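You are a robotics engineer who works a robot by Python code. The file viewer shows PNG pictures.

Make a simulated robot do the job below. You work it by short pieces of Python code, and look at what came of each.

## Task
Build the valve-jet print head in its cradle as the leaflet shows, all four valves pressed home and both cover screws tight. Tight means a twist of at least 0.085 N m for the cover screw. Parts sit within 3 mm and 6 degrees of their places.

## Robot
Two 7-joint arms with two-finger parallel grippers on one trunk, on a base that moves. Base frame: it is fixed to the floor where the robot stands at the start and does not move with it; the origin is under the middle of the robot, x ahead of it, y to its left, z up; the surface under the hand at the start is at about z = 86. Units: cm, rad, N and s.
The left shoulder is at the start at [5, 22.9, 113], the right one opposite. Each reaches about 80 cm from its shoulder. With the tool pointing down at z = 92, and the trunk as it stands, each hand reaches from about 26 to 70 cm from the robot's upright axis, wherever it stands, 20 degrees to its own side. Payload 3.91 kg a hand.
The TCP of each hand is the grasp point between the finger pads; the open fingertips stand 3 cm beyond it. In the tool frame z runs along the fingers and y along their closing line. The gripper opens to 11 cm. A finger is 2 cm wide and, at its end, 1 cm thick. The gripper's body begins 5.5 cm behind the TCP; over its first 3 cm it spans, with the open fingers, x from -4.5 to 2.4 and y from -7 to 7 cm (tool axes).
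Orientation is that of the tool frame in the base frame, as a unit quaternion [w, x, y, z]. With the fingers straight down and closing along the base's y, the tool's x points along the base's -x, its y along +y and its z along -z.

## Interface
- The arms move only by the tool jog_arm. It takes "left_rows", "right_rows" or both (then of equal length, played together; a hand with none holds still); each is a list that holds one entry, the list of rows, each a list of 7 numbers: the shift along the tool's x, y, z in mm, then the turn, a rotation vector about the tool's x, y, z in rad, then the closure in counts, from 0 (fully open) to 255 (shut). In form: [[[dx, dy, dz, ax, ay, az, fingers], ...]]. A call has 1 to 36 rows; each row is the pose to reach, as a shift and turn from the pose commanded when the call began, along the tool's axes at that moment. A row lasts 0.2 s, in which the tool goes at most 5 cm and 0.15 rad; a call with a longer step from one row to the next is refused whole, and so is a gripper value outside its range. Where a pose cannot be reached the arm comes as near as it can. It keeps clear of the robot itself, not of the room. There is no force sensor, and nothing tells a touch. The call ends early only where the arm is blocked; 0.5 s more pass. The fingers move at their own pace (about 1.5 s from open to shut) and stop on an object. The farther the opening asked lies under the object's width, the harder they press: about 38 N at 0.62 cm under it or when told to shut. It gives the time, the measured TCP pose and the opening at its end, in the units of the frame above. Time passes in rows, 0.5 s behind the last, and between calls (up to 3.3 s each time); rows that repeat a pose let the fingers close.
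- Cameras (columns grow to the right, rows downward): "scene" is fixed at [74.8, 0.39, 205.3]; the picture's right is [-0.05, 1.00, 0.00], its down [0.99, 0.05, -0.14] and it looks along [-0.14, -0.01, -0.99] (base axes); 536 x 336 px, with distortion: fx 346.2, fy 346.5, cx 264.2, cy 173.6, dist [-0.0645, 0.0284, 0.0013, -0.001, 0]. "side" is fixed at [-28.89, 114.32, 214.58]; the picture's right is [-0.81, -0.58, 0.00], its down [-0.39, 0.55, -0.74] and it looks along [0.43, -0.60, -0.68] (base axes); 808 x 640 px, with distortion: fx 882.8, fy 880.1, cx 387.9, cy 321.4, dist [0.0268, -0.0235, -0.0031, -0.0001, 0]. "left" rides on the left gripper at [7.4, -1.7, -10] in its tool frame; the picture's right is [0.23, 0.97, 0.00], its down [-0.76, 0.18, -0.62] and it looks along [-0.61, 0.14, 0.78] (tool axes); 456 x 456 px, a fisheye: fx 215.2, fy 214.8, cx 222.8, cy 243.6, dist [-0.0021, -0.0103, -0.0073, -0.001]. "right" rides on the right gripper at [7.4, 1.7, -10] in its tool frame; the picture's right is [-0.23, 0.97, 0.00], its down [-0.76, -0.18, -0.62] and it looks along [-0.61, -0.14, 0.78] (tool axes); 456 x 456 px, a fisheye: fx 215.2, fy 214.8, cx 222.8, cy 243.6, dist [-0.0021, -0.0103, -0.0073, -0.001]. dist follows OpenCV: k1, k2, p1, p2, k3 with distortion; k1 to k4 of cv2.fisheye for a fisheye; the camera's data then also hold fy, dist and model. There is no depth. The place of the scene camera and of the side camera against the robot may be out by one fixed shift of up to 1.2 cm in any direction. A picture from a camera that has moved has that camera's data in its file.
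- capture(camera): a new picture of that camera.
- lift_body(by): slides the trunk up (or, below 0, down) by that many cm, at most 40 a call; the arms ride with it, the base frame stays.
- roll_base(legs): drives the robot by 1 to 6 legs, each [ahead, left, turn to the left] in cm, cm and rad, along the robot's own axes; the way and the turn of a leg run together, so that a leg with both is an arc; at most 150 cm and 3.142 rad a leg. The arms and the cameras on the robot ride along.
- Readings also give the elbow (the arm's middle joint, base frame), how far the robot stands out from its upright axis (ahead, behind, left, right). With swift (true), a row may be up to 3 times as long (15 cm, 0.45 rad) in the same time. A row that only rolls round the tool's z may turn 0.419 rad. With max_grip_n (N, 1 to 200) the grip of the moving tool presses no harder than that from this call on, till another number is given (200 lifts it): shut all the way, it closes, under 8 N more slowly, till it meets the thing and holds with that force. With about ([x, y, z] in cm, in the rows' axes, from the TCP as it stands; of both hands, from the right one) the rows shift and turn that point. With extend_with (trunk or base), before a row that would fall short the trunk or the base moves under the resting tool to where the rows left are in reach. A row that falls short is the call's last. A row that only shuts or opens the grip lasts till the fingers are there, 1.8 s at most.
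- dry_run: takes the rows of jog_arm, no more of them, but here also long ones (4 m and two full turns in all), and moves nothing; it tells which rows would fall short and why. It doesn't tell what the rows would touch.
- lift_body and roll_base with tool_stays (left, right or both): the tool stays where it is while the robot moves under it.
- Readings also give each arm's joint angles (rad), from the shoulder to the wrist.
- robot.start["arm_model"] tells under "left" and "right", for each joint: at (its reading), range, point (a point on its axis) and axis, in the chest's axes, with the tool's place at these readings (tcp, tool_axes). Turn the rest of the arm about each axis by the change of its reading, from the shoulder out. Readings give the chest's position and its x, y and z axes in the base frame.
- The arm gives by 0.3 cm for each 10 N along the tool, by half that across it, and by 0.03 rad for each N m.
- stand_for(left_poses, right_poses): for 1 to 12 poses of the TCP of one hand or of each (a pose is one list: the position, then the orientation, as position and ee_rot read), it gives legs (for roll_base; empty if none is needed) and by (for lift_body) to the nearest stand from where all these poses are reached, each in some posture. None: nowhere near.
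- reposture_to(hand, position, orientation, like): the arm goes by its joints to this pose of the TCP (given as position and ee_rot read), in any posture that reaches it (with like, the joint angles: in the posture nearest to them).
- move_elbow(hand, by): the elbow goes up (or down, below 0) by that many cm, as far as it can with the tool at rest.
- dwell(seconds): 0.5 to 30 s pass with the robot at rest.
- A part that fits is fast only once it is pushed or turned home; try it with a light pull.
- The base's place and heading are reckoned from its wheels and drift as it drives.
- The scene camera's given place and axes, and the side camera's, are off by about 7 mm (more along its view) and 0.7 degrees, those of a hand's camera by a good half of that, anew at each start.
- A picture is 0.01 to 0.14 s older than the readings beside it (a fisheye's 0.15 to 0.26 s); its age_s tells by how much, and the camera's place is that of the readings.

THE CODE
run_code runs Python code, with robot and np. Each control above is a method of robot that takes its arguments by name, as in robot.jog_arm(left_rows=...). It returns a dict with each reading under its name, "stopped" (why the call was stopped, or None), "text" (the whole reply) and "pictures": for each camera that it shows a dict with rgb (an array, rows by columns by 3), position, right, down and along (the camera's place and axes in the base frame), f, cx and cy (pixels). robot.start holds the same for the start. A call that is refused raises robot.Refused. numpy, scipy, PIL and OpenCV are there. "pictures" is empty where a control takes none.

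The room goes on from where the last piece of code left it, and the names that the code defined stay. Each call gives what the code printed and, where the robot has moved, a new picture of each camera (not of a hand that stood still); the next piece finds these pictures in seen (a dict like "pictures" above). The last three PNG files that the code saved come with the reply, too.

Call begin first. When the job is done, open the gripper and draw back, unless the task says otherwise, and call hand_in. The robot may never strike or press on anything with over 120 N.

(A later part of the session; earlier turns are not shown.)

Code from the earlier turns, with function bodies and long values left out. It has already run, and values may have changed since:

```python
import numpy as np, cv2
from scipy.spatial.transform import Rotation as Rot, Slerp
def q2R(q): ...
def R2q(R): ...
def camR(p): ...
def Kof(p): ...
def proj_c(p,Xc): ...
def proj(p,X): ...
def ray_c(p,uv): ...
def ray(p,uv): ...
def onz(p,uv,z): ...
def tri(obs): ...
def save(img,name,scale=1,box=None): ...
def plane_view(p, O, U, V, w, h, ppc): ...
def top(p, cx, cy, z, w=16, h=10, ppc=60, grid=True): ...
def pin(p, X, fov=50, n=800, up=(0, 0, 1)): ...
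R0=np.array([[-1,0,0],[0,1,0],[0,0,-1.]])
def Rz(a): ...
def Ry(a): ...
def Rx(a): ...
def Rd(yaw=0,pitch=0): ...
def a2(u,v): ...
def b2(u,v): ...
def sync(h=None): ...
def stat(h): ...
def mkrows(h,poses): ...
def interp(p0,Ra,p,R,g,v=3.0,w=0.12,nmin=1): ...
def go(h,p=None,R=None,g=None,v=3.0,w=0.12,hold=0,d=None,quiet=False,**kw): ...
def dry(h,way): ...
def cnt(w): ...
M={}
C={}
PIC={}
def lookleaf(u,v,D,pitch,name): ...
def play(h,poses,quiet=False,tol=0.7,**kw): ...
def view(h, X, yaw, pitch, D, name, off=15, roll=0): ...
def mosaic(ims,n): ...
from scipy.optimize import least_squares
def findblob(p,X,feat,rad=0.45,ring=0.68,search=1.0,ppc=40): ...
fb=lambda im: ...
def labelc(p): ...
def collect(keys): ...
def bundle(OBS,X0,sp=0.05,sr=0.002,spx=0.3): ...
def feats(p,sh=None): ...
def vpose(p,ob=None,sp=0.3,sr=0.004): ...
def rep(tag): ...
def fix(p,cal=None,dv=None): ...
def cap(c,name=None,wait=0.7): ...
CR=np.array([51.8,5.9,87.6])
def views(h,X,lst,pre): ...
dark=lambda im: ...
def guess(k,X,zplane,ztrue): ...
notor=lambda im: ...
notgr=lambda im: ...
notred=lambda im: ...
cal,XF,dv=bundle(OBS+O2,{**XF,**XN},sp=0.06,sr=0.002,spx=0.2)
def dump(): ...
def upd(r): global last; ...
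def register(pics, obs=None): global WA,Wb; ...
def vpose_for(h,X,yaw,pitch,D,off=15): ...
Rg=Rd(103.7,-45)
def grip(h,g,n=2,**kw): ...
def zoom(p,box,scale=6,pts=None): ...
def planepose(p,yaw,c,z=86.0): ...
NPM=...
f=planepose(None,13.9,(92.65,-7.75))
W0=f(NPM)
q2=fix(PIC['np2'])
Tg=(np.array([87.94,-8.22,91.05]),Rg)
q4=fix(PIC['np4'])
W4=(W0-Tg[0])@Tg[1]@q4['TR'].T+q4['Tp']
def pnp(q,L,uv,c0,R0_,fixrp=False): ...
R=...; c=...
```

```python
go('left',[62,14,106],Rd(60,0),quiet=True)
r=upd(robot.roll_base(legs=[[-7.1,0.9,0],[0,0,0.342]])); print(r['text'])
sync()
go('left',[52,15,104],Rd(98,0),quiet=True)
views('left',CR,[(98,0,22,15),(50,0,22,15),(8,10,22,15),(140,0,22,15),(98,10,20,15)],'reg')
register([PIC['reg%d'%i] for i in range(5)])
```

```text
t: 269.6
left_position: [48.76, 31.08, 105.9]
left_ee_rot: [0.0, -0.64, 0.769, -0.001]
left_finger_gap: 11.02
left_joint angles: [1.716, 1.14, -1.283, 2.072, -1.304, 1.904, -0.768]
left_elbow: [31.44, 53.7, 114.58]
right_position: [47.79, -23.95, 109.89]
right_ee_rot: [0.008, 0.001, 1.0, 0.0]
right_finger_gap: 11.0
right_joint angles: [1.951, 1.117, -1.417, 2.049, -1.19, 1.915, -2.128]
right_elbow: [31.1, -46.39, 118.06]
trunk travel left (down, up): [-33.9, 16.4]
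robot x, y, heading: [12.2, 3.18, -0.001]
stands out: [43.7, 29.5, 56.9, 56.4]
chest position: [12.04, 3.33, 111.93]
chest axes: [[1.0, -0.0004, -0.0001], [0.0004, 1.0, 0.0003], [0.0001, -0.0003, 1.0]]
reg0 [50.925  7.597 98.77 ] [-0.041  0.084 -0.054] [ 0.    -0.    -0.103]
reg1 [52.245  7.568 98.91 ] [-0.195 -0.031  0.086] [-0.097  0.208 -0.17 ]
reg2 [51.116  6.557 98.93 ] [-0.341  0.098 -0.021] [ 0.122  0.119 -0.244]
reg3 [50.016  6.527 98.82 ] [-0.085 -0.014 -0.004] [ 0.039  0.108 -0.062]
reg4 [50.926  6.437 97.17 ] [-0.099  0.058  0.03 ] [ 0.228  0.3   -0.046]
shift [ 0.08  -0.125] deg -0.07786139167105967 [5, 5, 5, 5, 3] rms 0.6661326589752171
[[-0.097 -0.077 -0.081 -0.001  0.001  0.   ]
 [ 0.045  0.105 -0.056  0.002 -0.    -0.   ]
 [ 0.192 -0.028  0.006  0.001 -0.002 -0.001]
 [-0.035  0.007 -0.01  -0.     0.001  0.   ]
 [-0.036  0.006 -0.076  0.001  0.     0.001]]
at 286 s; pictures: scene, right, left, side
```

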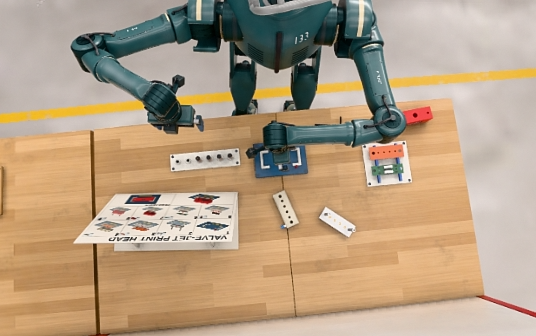

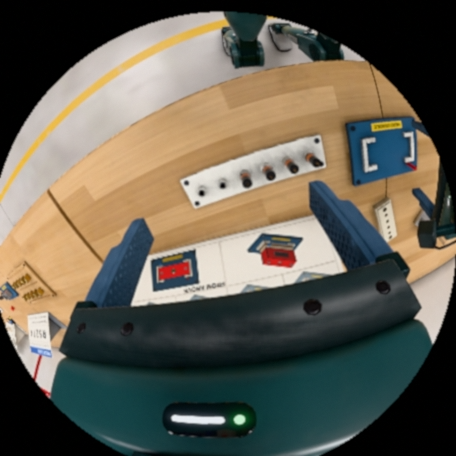

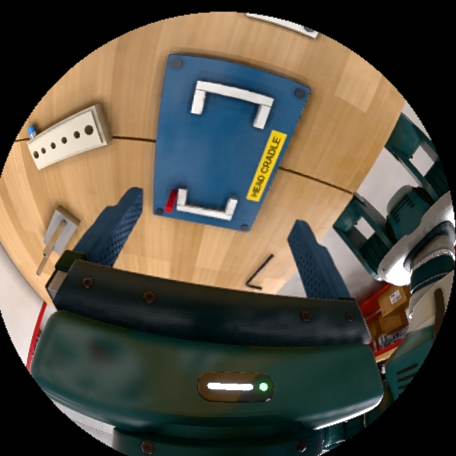

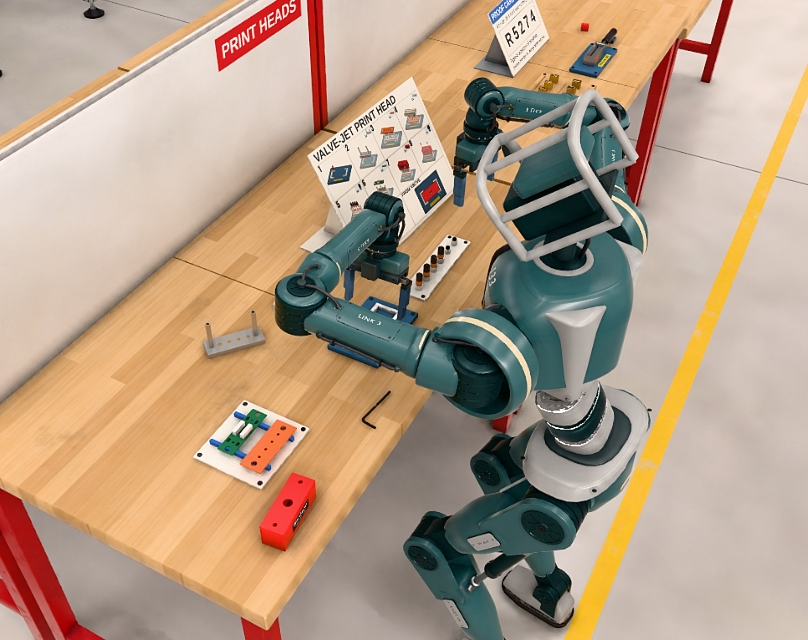

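```python
CO=np.mean([XF['b%d'%i] for i in range(4)],0); e=(XF['b0']-XF['b1']+XF['b3']-XF['b2']); CYAW=np.degrees(np.arctan2(e[1],e[0])); print(CO,CYAW)
CRm=Rz(CYAW); EU,EV=CRm[:,0],CRm[:,1]     # EU: to the left along the head; EV: toward the robot
def cw(u,v,z): return np.array([*(CO[:2]+u*EU[:2]+v*EV[:2]),z])
def wc(X): X=np.array(X,float); return np.stack([(X-CO)@EU,(X-CO)@EV,X[...,2]],-1)
def ctop(q,z,u0=0,v0=0,w=16,h=9,ppc=80,marks=(),rect=None):
    im=plane_view(q,cw(u0,v0,z),-EU,EV,w,h,ppc).copy(); H,W=im.shape[:2]
    P=lambda u,v:(int(round((W/2-(u-u0)*ppc)*16)),int(round((H/2+(v-v0)*ppc)*16)))
    for u in range(int(np.ceil(u0-w/2)),int(u0+w/2)+1):
        cv2.putText(im,str(u),(P(u,0)[0]//16-6,14),0,0.4,(0,0,255),1)
        for v in range(int(np.ceil(v0-h/2)),int(v0+h/2)+1): cv2.circle(im,P(u,v),16,(0,255,255),-1,cv2.LINE_AA,4)
    for v in range(int(np.ceil(v0-h/2)),int(v0+h/2)+1): cv2.putText(im,str(v),(2,P(0,v)[1]//16+4),0,0.4,(0,0,255),1)
    for u,v,r in marks: cv2.circle(im,P(u,v),int(r*ppc*16),(0,255,0),1,cv2.LINE_AA,4)
    if rect: cv2.rectangle(im,P(rect[0],-rect[1]),P(-rect[0],rect[1]),(255,0,255),1,cv2.LINE_AA,4)
    return im
save(mosaic([ctop(fix(PIC[k]),87.9,w=16,h=9,ppc=44,rect=(6,2.2)) for k in ('cl0','cl3','cl6','cl9','cl11','cq10')],2),'a.png')
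```

```text
[51.817  5.983 87.216] 97.3854652271423
at 286 s; pictures: a.png
```

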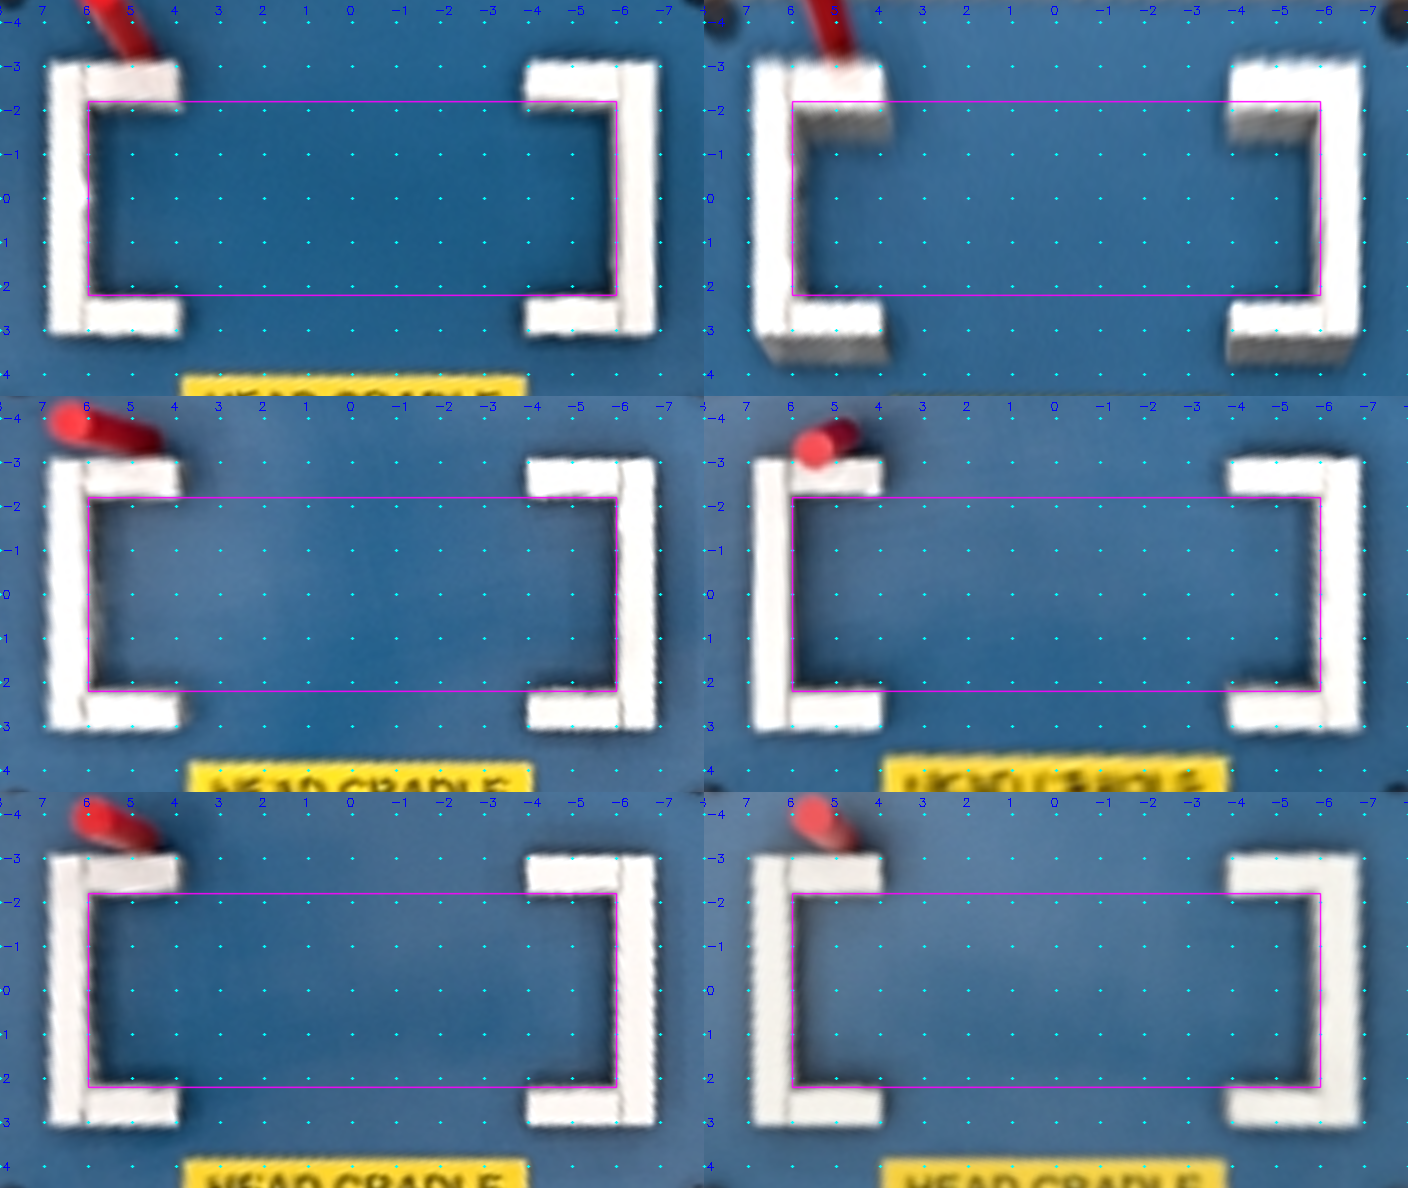

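```python
gold=lambda im:np.clip(im[...,0]-im[...,2],0,255)
def platepose(q,c,R,dots=(-3,-1,1,3),search=0.6,zt=1.22,fixrp=True):
    L=[];uv=[]
    for u in dots:
        l=[u,0,zt]; a,s_,Y=findblob(q,c+R@l,gold,rad=0.4,ring=0.7,search=search); L.append(l);uv.append(a)
    return L,uv
go('left',[62,18,102],Rd(58.8,0),g=cnt(7.5),quiet=True)
go('left',[72.9,25.7,98],Rd(58.8,0))
pc=cap('left','nr0'); q=fix(pc)
L,uv=platepose(q,np.array([72.95,25.72,86.03]),Rz(58.8))
c,R=pnp(q,L,uv,[72.95,25.72,86.03],Rz(58.8),True)
print(onz(q,uv,87.25))
save(top(q,73,25.8,87.25,15,15,55),'a.png')
```

```text
left t 289.3 meas [72.772 25.725 98.09 ] err [-0.128  0.025  0.09 ] rot err deg [-0.268  0.243  0.075] gap 7.47 stop None
pnp c [72.886 25.849 85.942] euler zyx [59.685  0.     0.   ] rms px 0.19371897594849438
[[71.395 23.235 87.25 ]
 [72.33  24.964 87.25 ]
 [73.371 26.678 87.25 ]
 [74.404 28.395 87.25 ]]
at 290 s; pictures: scene, left, side, a.png
```

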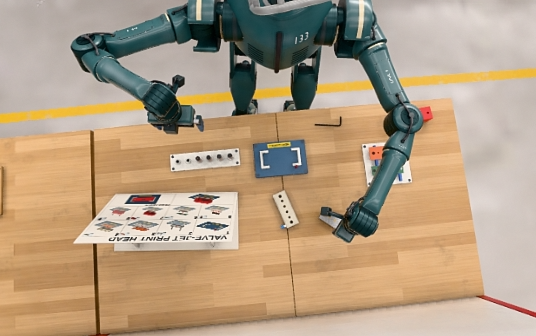

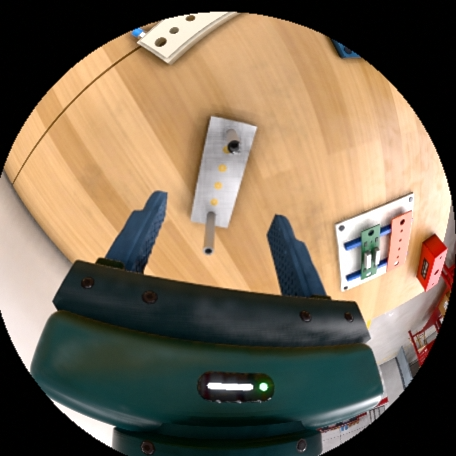

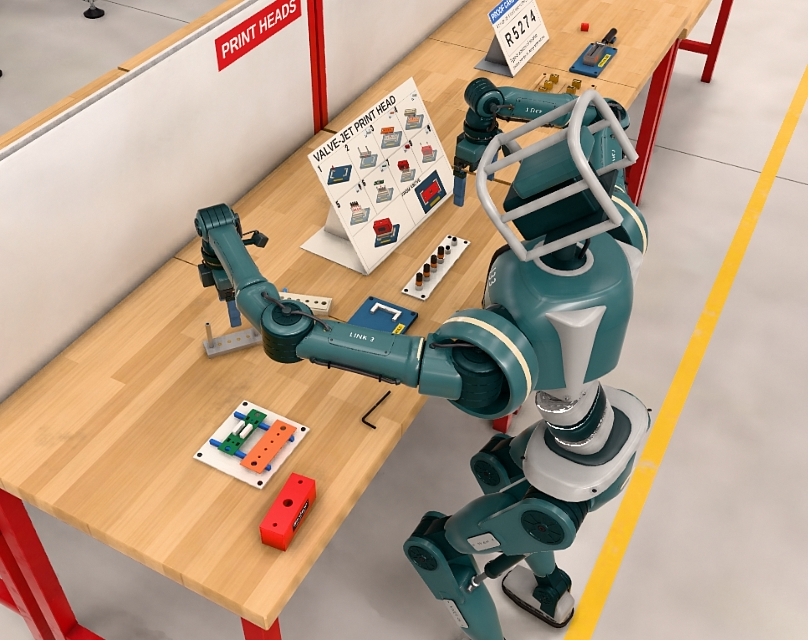

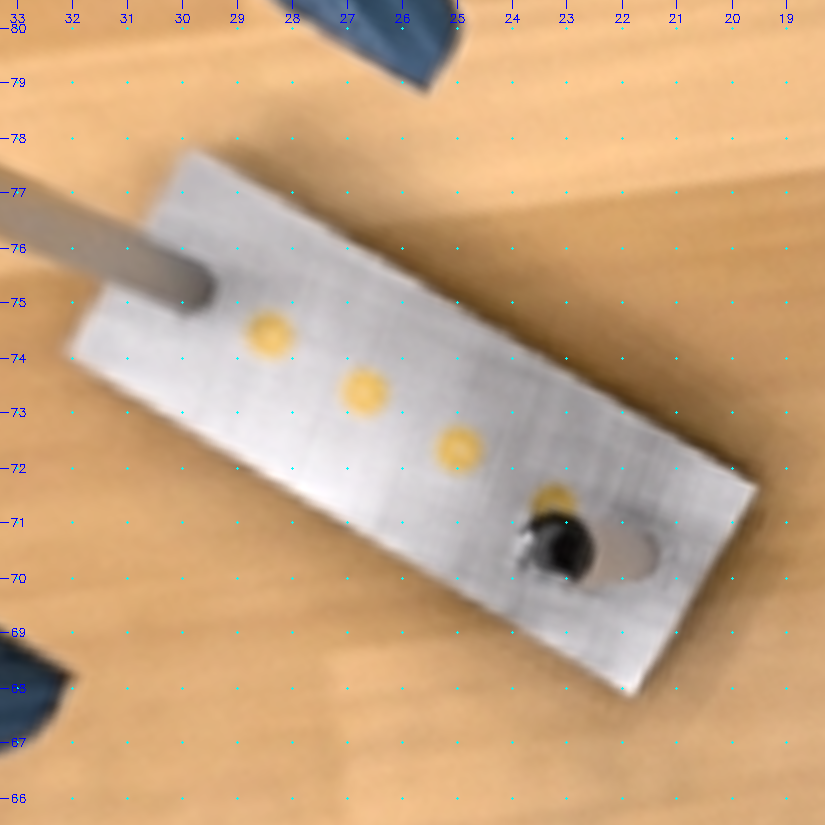

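```python
def err(h): return M[h][0]-C[h][0],np.degrees(Rot.from_matrix(M[h][1]@C[h][1].T).as_rotvec())
def fine(h,p,R=None,tol=0.1,n=2,v=1.0):
    p=np.array(p,float); R=C[h][1] if R is None else R
    go(h,p,R,v=v,quiet=True); upd(robot.dwell(seconds=0.5))
    for i in range(n):
        e=M[h][0]-p
        if np.abs(e).max()<tol: break
        go(h,d=-0.8*e,quiet=True); upd(robot.dwell(seconds=0.5))
    print('fine',h,M[h][0],'off',M[h][0]-p,'rot',np.degrees(Rot.from_matrix(M[h][1]@R.T).as_rotvec()),'gap',last[h+'_finger_gap'])
fine('left',[72.86,25.82,89.35],Rd(58.9,0))
pc=cap('left','nr1')
grip('left',255,max_grip_n=10); upd(robot.dwell(seconds=1)); stat('left')
grip('left',255,max_grip_n=25); upd(robot.dwell(seconds=1)); stat('left')
grip('left',255,max_grip_n=200); upd(robot.dwell(seconds=1)); stat('left')
pc=cap('left','nr2')
go('left',d=[0,0,2],v=0.5)
pc=cap('left','nr3')
save(np.hstack([zoom(PIC[k],(150,130,300,300),3) for k in ('nr1','nr2','nr3')]),'a.png')
```

```text
fine left [72.812 25.865 89.22 ] off [-0.048  0.045 -0.13 ] rot [-0.213  0.143  0.032] gap 7.47
left t 298.0 meas [72.812 25.865 89.23 ] err [-0.268 -0.026 -0.128] rot err deg [-0.213  0.143  0.032] gap 4.38 stop None
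left t 299.0 meas [72.812 25.865 89.23 ] err [-0.268 -0.026 -0.128] rot err deg [-0.213  0.143  0.032] gap 4.38 stop None
left t 299.5 meas [72.812 25.865 89.23 ] err [-0.268 -0.026 -0.128] rot err deg [-0.213  0.143  0.032] gap 4.37 stop None
left t 300.5 meas [72.812 25.865 89.23 ] err [-0.268 -0.026 -0.128] rot err deg [-0.213  0.143  0.032] gap 4.37 stop None
left t 301.0 meas [72.812 25.865 89.23 ] err [-0.268 -0.026 -0.128] rot err deg [-0.213  0.143  0.032] gap 4.36 stop None
left t 302.0 meas [72.812 25.865 89.23 ] err [-0.268 -0.026 -0.128] rot err deg [-0.213  0.143  0.032] gap 4.36 stop None
left t 303.8 meas [73.062 25.985 91.25 ] err [-0.018  0.094 -0.108] rot err deg [-0.213  0.143  0.032] gap 4.36 stop None
at 305 s; pictures: scene, left, side, a.png
```

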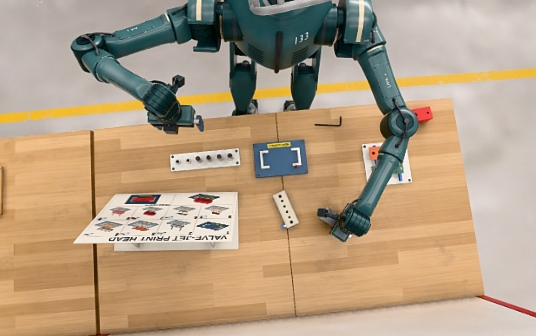

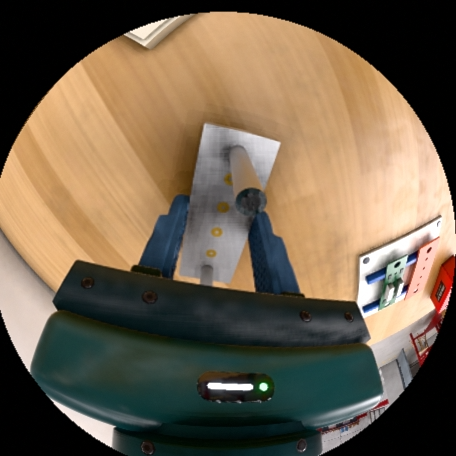

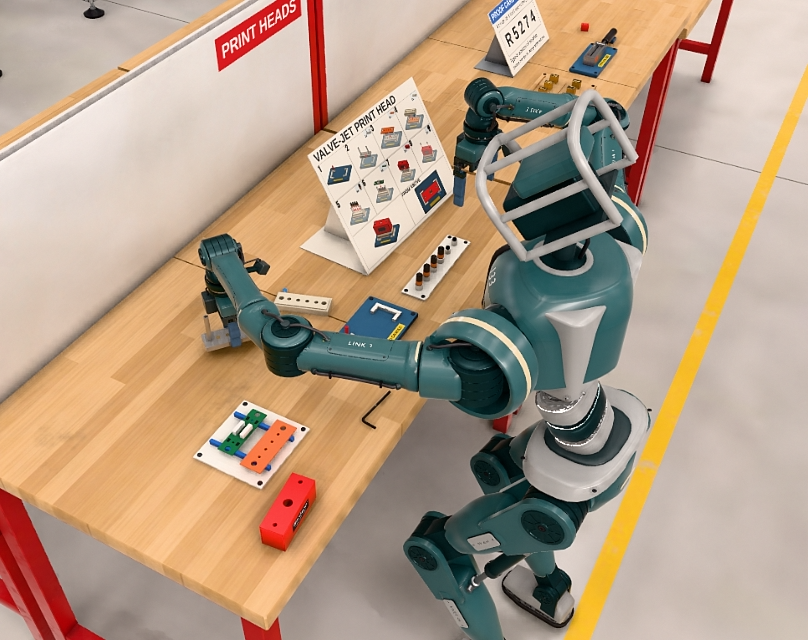

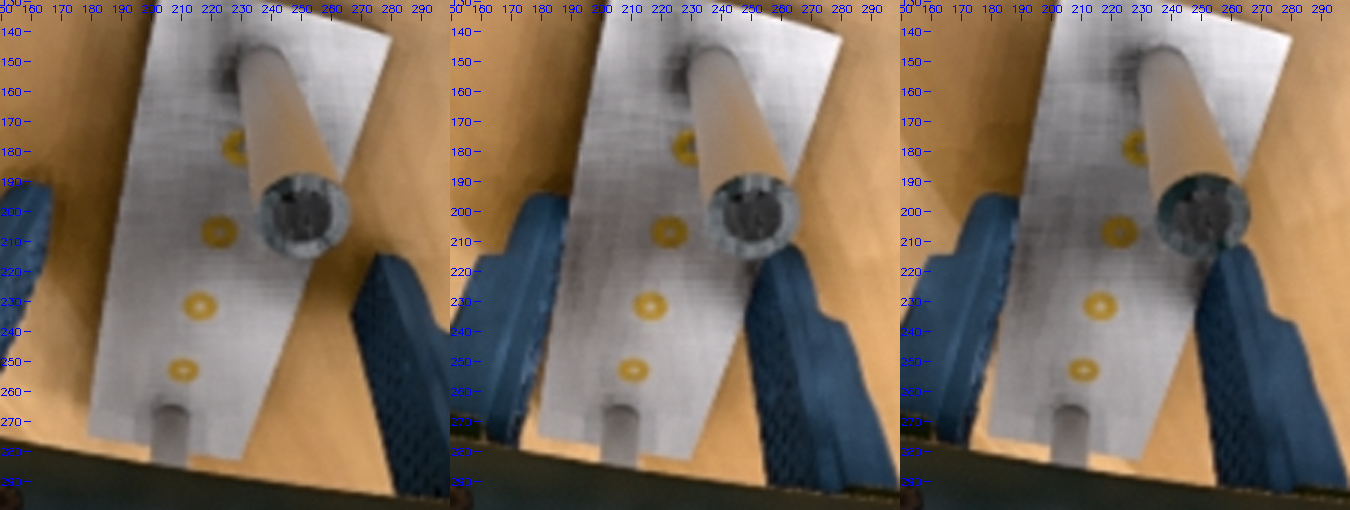

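```python
q=fix(PIC['nr3'])
L,uv=platepose(q,q['Tp']+[0,0,-3.2],Rz(58.9),dots=(-1,1,3))
print(onz(q,uv,q['Tp'][2]-3.2+1.22))
c,R=pnp(q,L+[[-4.7,0,7.4],[-6,2.2,1.22],[-6,-2.2,1.22]],uv+[(251,201.3),(280.3,141.6),(204.3,123)],q['Tp']+[0,0,-3.2],Rz(58.9))
HELD=(q['TR'].T@(c-q['Tp']),q['TR'].T@R); print(HELD[0],np.degrees(Rot.from_matrix(R0.T@HELD[1]).as_rotvec()))
FE={'b':fb,'r':dark,'s':dark}
def look(h,names,name=None,wait=0.7,minsc=18,search=0.5,verbose=True):
    p=cap(h,name,wait); q=fix(p); ob=[]
    for n in names:
        uv,sc_,Y=findblob(q,XF[n],FE[n[0]],search=search)
        if sc_>minsc: ob.append((n,uv))
    if ob:
        def res(x): return np.r_[((proj(fix(p,None,x),[XF[n] for n,_ in ob])-np.array([u for _,u in ob]))/0.2).ravel(),x[:3]/0.09,x[3:]/0.002]
        s=least_squares(res,np.zeros(6)); p['dv']=s.x
        if verbose: print('look',[n for n,_ in ob],'dv',s.x[:3],np.degrees(s.x[3:]),'res',np.round(s.fun[:-6]*.2,2))
    return fix(p)
def heldpose(q): return q['Tp']+q['TR']@HELD[0],q['TR']@HELD[1]
go('left',d=[0,0,6],v=1.5,quiet=True)
go('left',cw(0,0,97),Rd(CYAW,0),v=2,w=0.08,quiet=True)
go('left',cw(0,0,92.0),v=0.8)
q=look('left',['b1','b2','b0','b3'],'h0')
c,R=heldpose(q); print('plate in cradle frame',wc(c),Rot.from_matrix(CRm.T@R).as_euler('ZYX',degrees=True))
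save(np.vstack([ctop(q,c[2]+1.22,w=18,h=10,ppc=60,rect=(6,2.2),marks=[(u,0,.4) for u in (-3,-1,1,3)]),ctop(q,87.95,w=18,h=10,ppc=60,rect=(6,2.2))]),'a.png')
```

```text
[[72.525 24.993 89.22 ]
 [73.55  26.713 89.22 ]
 [74.591 28.422 89.22 ]]
pnp c [73.043 25.857 87.986] euler zyx [58.871 -0.001 -0.316] rms px 0.13282956908496646
[ 0.119 -0.047  3.215] [-0.328 -0.257 -0.062]
left t 310.9 meas [51.716  6.102 91.88 ] err [-0.101  0.119 -0.12 ] rot err deg [ 0.065  0.248 -0.213] gap 4.36 stop None
look ['b1', 'b2'] dv [-0.039  0.015 -0.02 ] [ 0.007  0.006 -0.04 ] res [ 0.02 -0.03 -0.02  0.04]
plate in cradle frame [ 0.038  0.089 88.675] [-0.315 -0.361 -0.086]
at 312 s; pictures: scene, left, side, a.png
```

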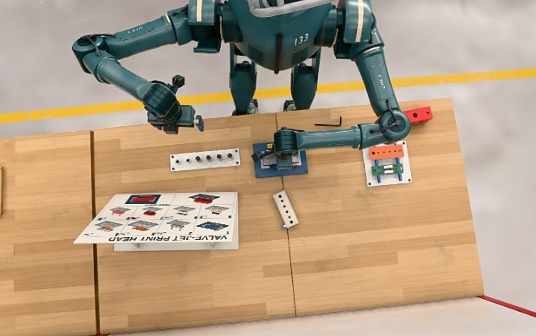

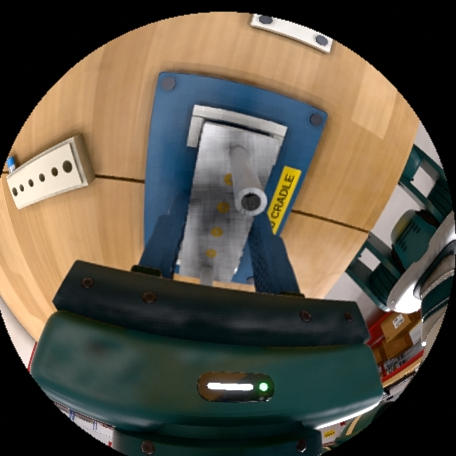

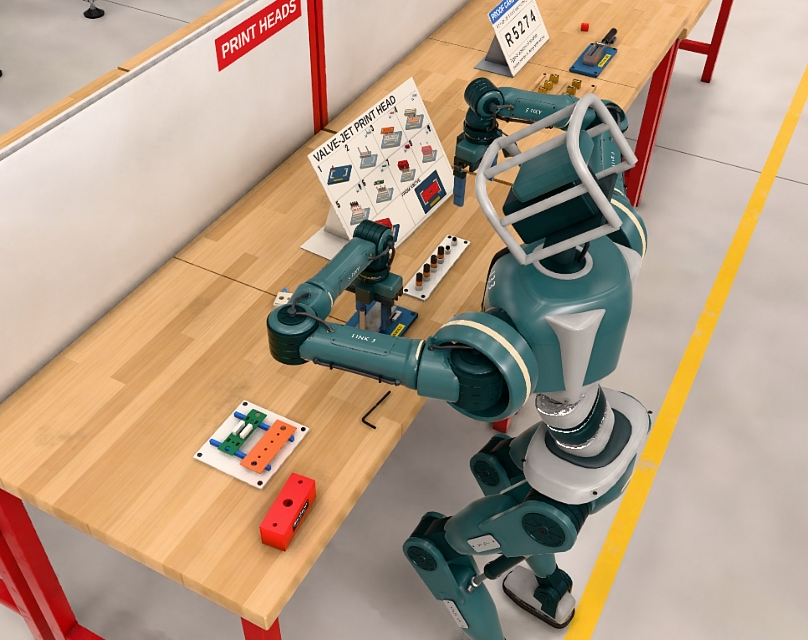

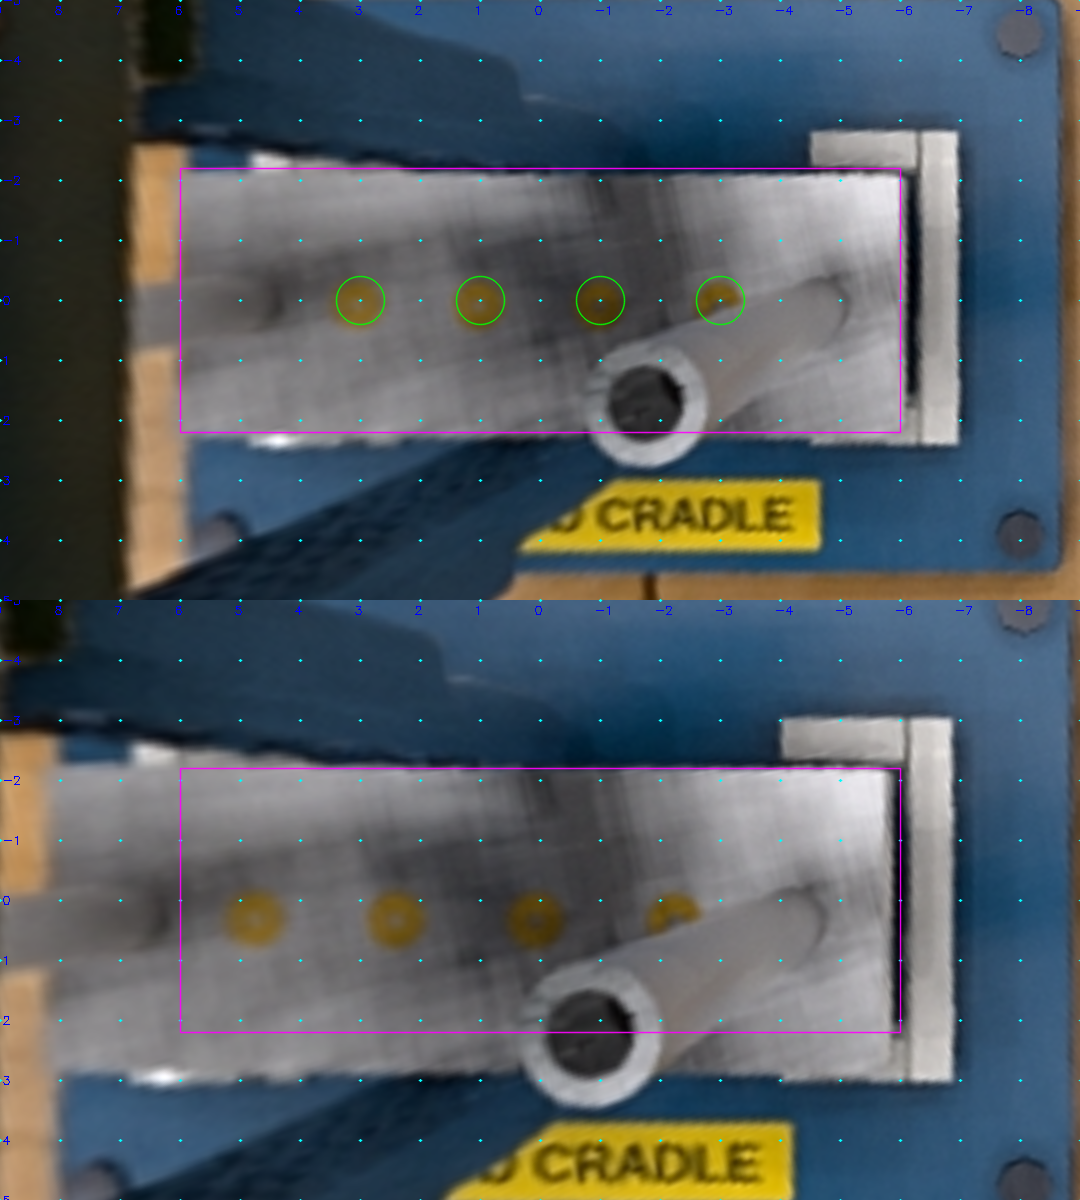

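```python
def cd(du=0,dv=0,dz=0): return du*EU+dv*EV+np.array([0,0,dz])
def rep(q):
    c,R=heldpose(q); e=Rot.from_matrix(CRm.T@R).as_euler('ZYX',degrees=True); print('held part in cradle frame',wc(c),e); return wc(c),e
go('left',d=cd(-0.04,-0.09,-0.5),R=Rz(0.25)@C['left'][1],v=0.3)
q=look('left',['b1','b2'],'h1'); w_,e_=rep(q)
if max(abs(w_[0]),abs(w_[1]))<0.08:
    go('left',d=cd(-w_[0],-w_[1],87.22-w_[2]-0.05),v=0.25)
    q=look('left',['b1','b2'],'h2'); w_,e_=rep(q)
save(ctop(q,w_[2]+1.22,w=18,h=10,ppc=60,rect=(6,2.2),marks=[(u,0,.4) for u in (-3,-1,1,3)]),'a.png')
```

```text
left t 312.2 meas [51.766  6.042 91.36 ] err [-0.145  0.087 -0.14 ] rot err deg [0.076 0.086 0.108] gap 4.36 stop None
look ['b1', 'b2'] dv [-0.045  0.059  0.003] [ 0.006  0.006 -0.033] res [ 0.01 -0.02 -0.01  0.04]
held part in cradle frame [ 0.018  0.057 88.158] [ 0.177 -0.351 -0.248]
left t 314.0 meas [51.716  6.032 90.48 ] err [-0.254  0.088 -0.032] rot err deg [-0.011  0.162  0.022] gap 4.36 stop None
look ['b1', 'b2'] dv [ 0.038  0.056 -0.06 ] [ 0.02  -0.008 -0.043] res [ 0.02 -0.05 -0.06  0.06]
held part in cradle frame [-0.005  0.01  87.195] [ 0.168 -0.287 -0.178]
at 315 s; pictures: scene, left, side, a.png
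```

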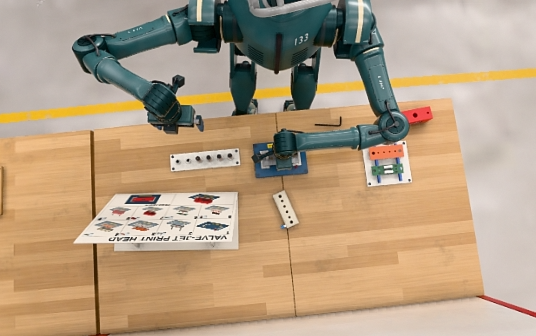

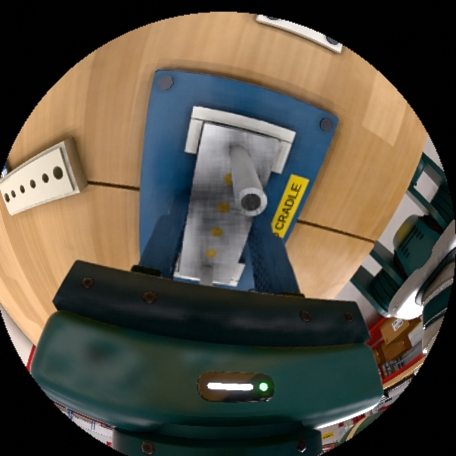

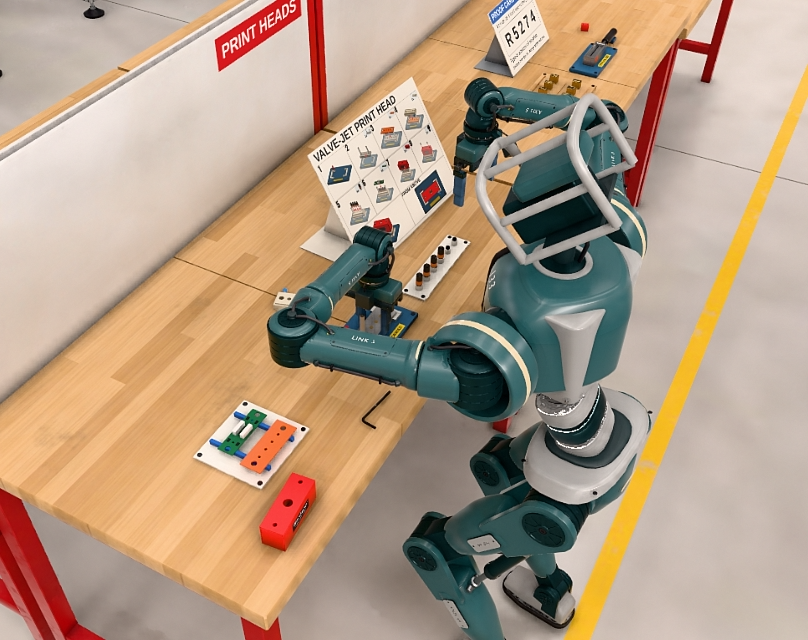

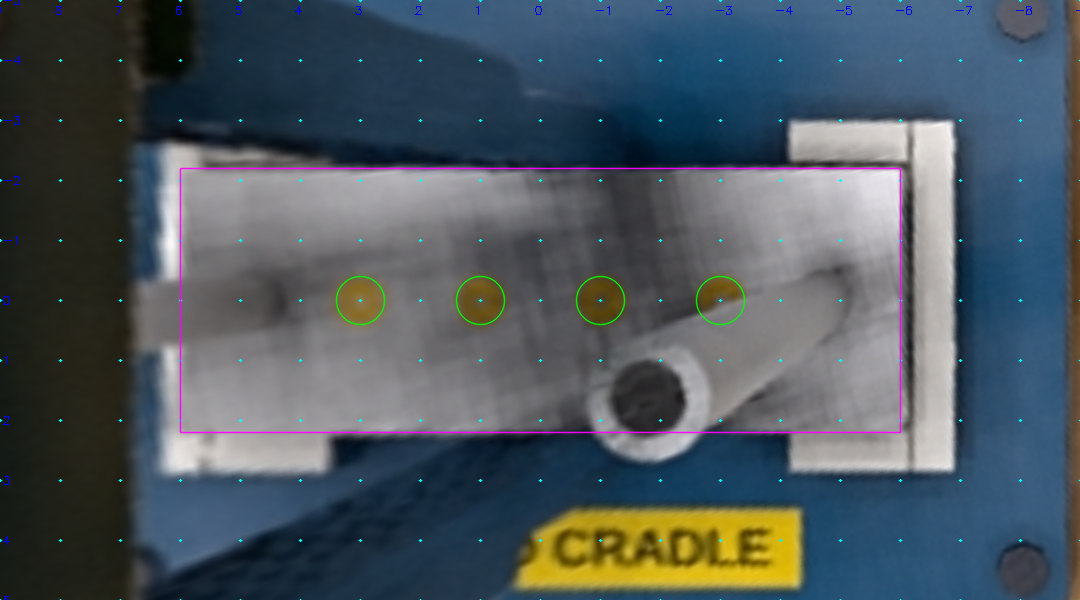

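```python
go('left',d=[0,0,-0.05],quiet=True)
grip('left',cnt(7.5))
go('left',d=[0,0,10.5],v=1.5,quiet=True)
B4=['b0','b1','b2','b3']
def survey(h,X,lst,pre,names=B4):
    Q=[]
    for i,(yaw,pitch,D,off) in enumerate(lst):
        p,R=vpose_for(h,X,yaw,pitch,D,off); go(h,p,R,quiet=True); Q.append(look(h,names,pre+str(i)))
    return Q
Q=survey('left',cw(0,0,92),[(97,0,21,15),(50,0,21,15),(7,0,21,15),(7,30,21,10),(150,0,21,15)],'pp')
save(mosaic([ctop(q,94.65,w=14,h=6,ppc=50,marks=[(4.7,0,.5),(-4.7,0,.5)]) for q in Q]+[ctop(Q[2],88.44,w=14,h=6,ppc=50,rect=(6,2.2),marks=[(u,0,.4) for u in (-3,-1,1,3)])],2),'a.png')
```

```text
left t 316.1 meas [51.826  5.942 90.35 ] err [-0.144 -0.002 -0.112] rot err deg [-0.011  0.162  0.022] gap 7.52 stop None
look ['b1', 'b2', 'b3'] dv [ 0.003 -0.003  0.102] [0.017 0.004 0.073] res [-0.06 -0.11 -0.09  0.02  0.16  0.12]
look ['b0', 'b1', 'b2', 'b3'] dv [-0.013  0.055 -0.011] [ 0.055  0.012 -0.103] res [-0.02  0.08  0.1  -0.1  -0.   -0.02 -0.08  0.06]
look ['b0', 'b1', 'b2', 'b3'] dv [-0.065  0.023 -0.03 ] [0.01  0.008 0.001] res [ 0.1   0.04  0.07  0.05  0.   -0.14 -0.15  0.03]
look ['b1', 'b2', 'b3'] dv [-0.053  0.05   0.03 ] [ 0.024 -0.02  -0.025] res [ 0.01  0.17  0.03 -0.18 -0.03  0.02]
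look ['b0', 'b1', 'b2', 'b3'] dv [ 0.025 -0.015  0.113] [ 0.004 -0.002 -0.001] res [-0.05 -0.09  0.01 -0.05  0.02  0.02  0.02  0.13]
at 332 s; pictures: scene, left, side, a.png
```

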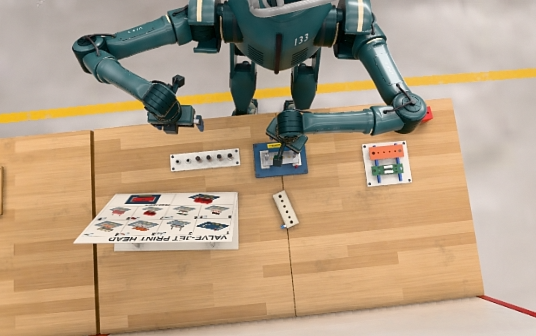

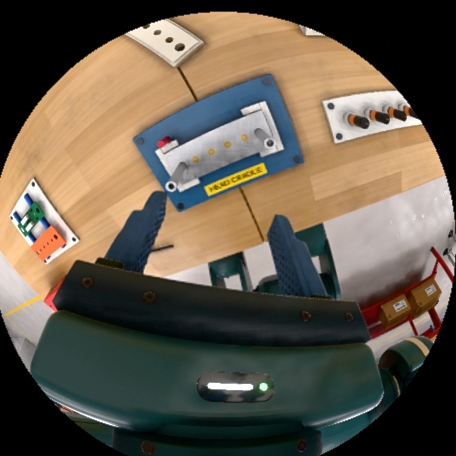

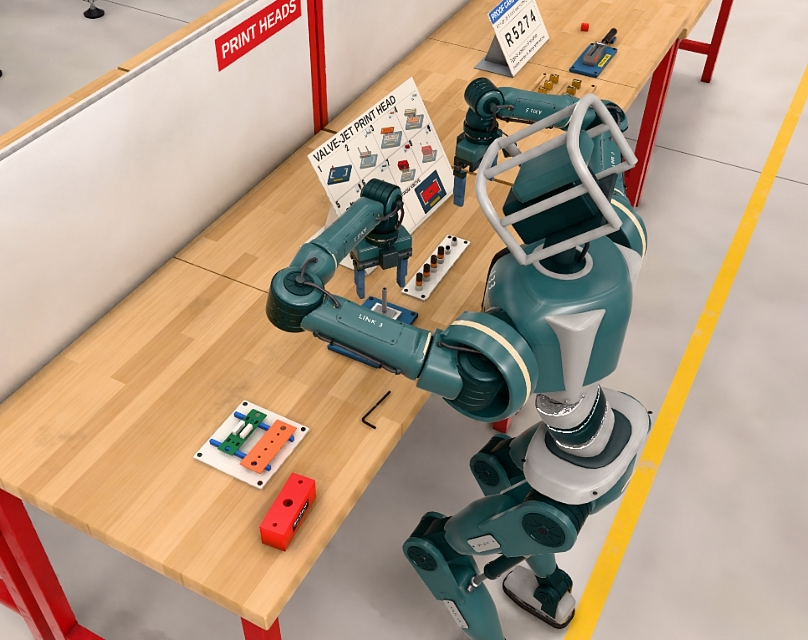

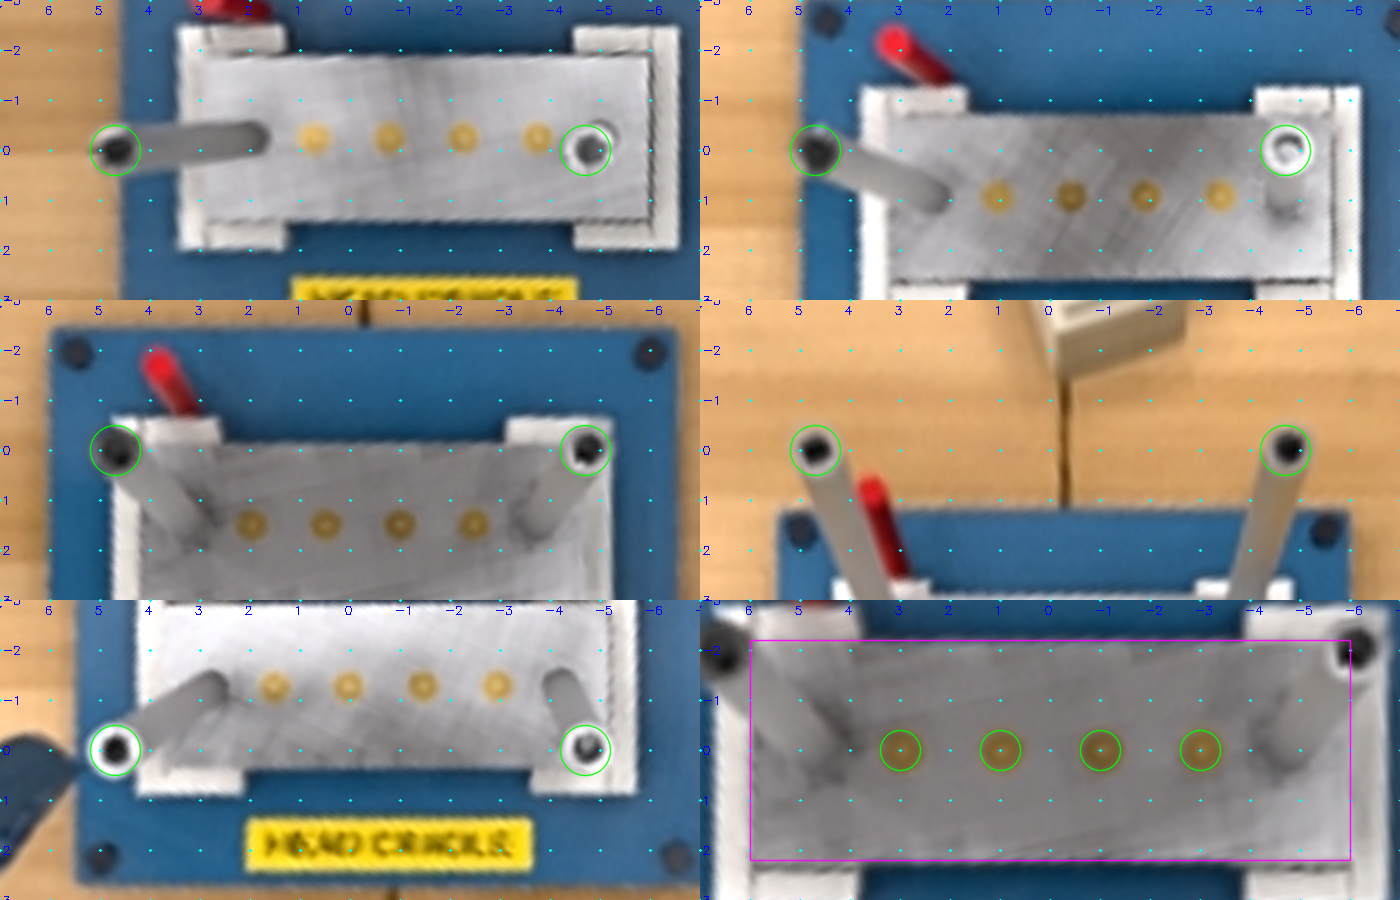

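```python
dump()
go('left',[50,25,104],Rd(CYAW,0),g=cnt(5.4),quiet=True)
GC=(XF['g0']+XF['g1'])/2; e=XF['g0']-XF['g1']; GY=np.degrees(np.arctan2(e[1],e[0])); print(GC,GY)
go('left',[GC[0],GC[1],99],Rd(GY,0),quiet=True)
go('left',[GC[0],GC[1],93],v=1.0)
q=look('left',['s1','s2'],'g0')
def partpose(q,c,R,holes,feat,search=0.5,fixrp=True,zfix=None,minsc=10):
    L=[];uv=[]
    for u,rad in holes:
        l=np.array([u,0,0.]); a,s_,Y=findblob(q,c+R@l,feat,rad=rad,ring=rad+0.3,search=search)
        print('  hole',u,'score %.0f'%s_,R.T@(Y-c))
        if s_>minsc: L.append(l);uv.append(a)
    return pnp(q,L,uv,c,R,fixrp)
GH=[(-4.7,.53),(-3,.22),(-1,.22),(1,.22),(3,.22),(4.7,.53)]
c,R=partpose(q,GC,Rz(GY),GH,notor)
print('tcp',q['Tp'])
save(top(q,50,43,87.72,16,14,60),'a.png')
```

```text
[48.289 42.769 87.724] 97.44043520370326
left t 337.2 meas [48.136 42.835 92.77 ] err [-0.153  0.066 -0.23 ] rot err deg [ 0.162  0.01  -0.192] gap 5.46 stop None
look ['s1', 's2'] dv [ 0.093 -0.044  0.121] [-0.029 -0.044 -0.048] res [-0.09 -0.09  0.02  0.06]
  hole -4.7 score 142 [-4.69  -0.003  0.   ]
  hole -3 score 108 [-3.006  0.006  0.   ]
  hole -1 score 115 [-0.998 -0.004  0.   ]
  hole 1 score 95 [ 1.005 -0.007  0.   ]
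  hole 3 score 78 [ 3.033 -0.013  0.   ]
  hole 4.7 score 115 [ 4.726 -0.017  0.   ]
pnp c [48.3   42.762 87.764] euler zyx [97.336  0.     0.   ] rms px 0.0844142619063482
tcp [48.219 42.791 92.921]
at 338 s; pictures: scene, left, side, a.png
```

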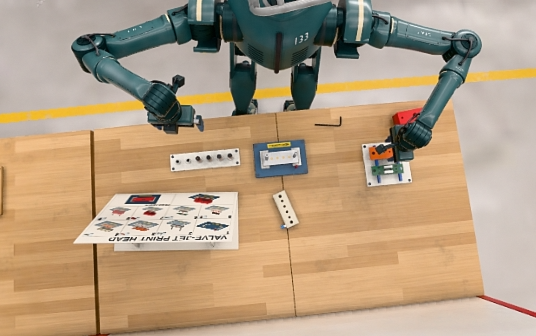

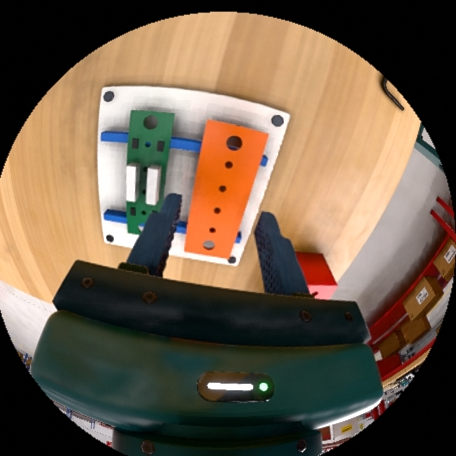

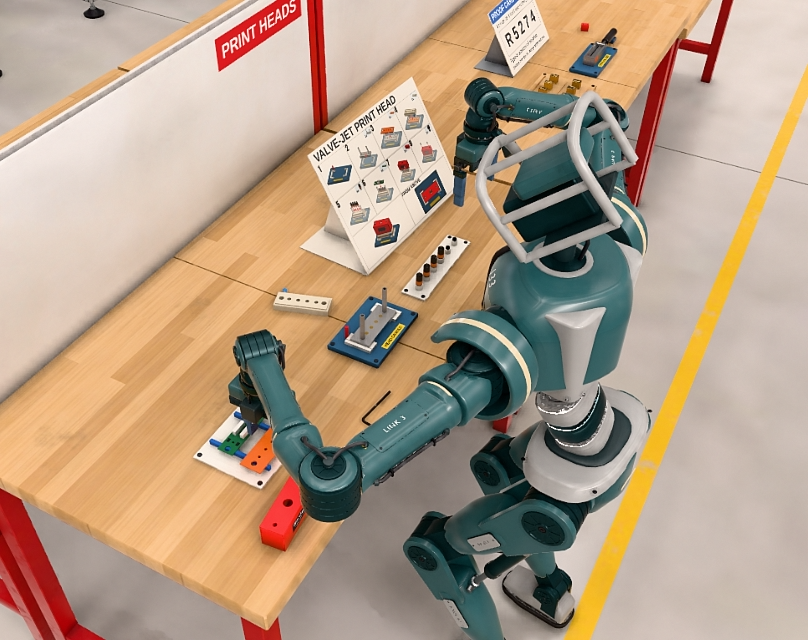

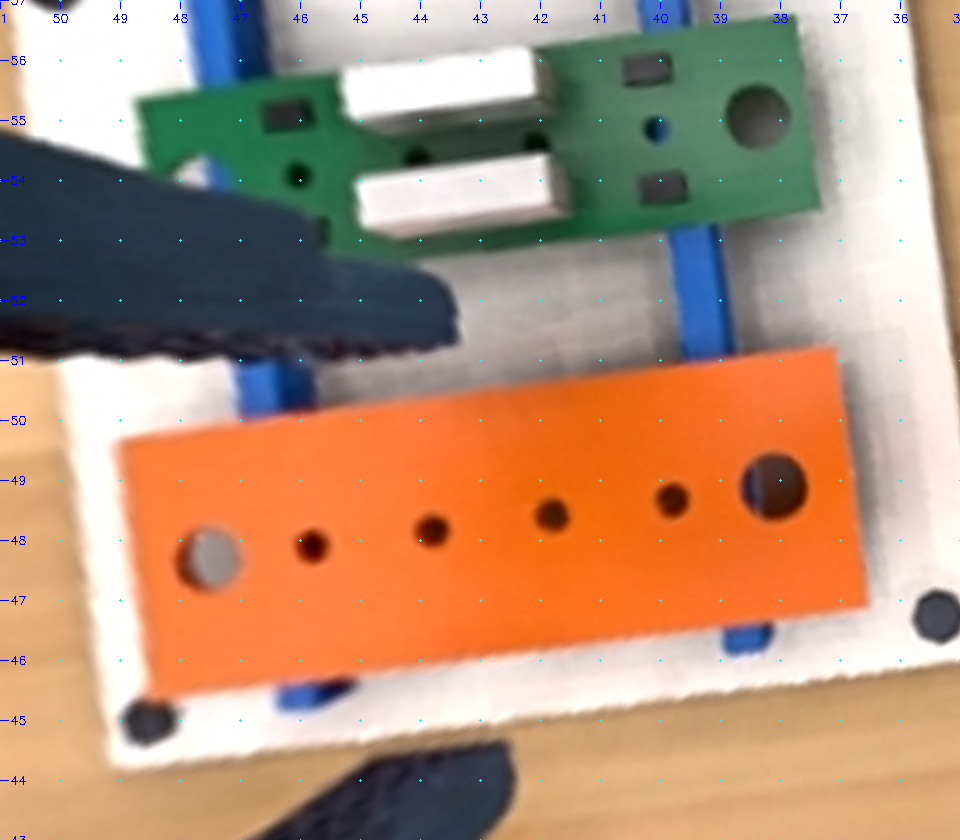

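```python
def servo(h,q,target,v=0.5,quiet=True,R=None):
    go(h,d=np.array(target)-q['Tp'],R=R,v=v,quiet=quiet)
servo('left',q,[48.3,42.76,90.15])
q=look('left',['s1','s2'],'g1'); print(q['Tp'])
grip('left',255,max_grip_n=15); upd(robot.dwell(seconds=1)); stat('left')
q=look('left',['s1','s2'],'g2'); print(q['Tp'])
go('left',d=[0,0,3],v=0.6)
q=look('left',['s1','s2'],'g3'); print(q['Tp'])
c,R=partpose(q,q['Tp']+[0,0,-2.43],Rz(GY),GH,notor,fixrp=False)
save(np.hstack([zoom(PIC[k],(150,110,300,300),3) for k in ('g1','g2','g3')]),'a.png')
```

```text
look ['s1', 's2'] dv [ 0.117 -0.083 -0.065] [ 0.004 -0.003 -0.082] res [ 0.   -0.11 -0.06  0.05]
[48.283 42.702 90.205]
left t 341.5 meas [48.156 42.795 90.28 ] err [-0.214  0.057  0.051] rot err deg [ 0.162  0.01  -0.192] gap 4.38 stop None
left t 342.5 meas [48.156 42.795 90.28 ] err [-0.214  0.057  0.051] rot err deg [ 0.162  0.01  -0.192] gap 4.38 stop None
look ['s1', 's2'] dv [ 0.126 -0.086 -0.056] [ 0.002 -0.008 -0.063] res [-0.   -0.09 -0.06  0.03]
[48.282 42.709 90.224]
left t 344.6 meas [48.146 42.925 93.17 ] err [-0.224  0.187 -0.059] rot err deg [ 0.162  0.01  -0.192] gap 4.38 stop None
look ['s1', 's2'] dv [ 0.195 -0.116  0.003] [-0.021 -0.046 -0.051] res [-0.04 -0.12 -0.06  0.03]
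[48.331 42.799 93.153]
  hole -4.7 score 175 [-4.672 -0.036  0.   ]
  hole -3 score 140 [-2.981 -0.038  0.   ]
  hole -1 score 120 [-0.986 -0.054  0.   ]
  hole 1 score 117 [ 1.027 -0.055  0.   ]
  hole 3 score 144 [ 2.997 -0.057  0.   ]
  hole 4.7 score 62 [ 4.753 -0.051  0.   ]
pnp c [48.363 42.861 90.653] euler zyx [ 97.241  -0.606 -14.22 ] rms px 0.10737296851606186
at 345 s; pictures: scene, left, side, a.png
```

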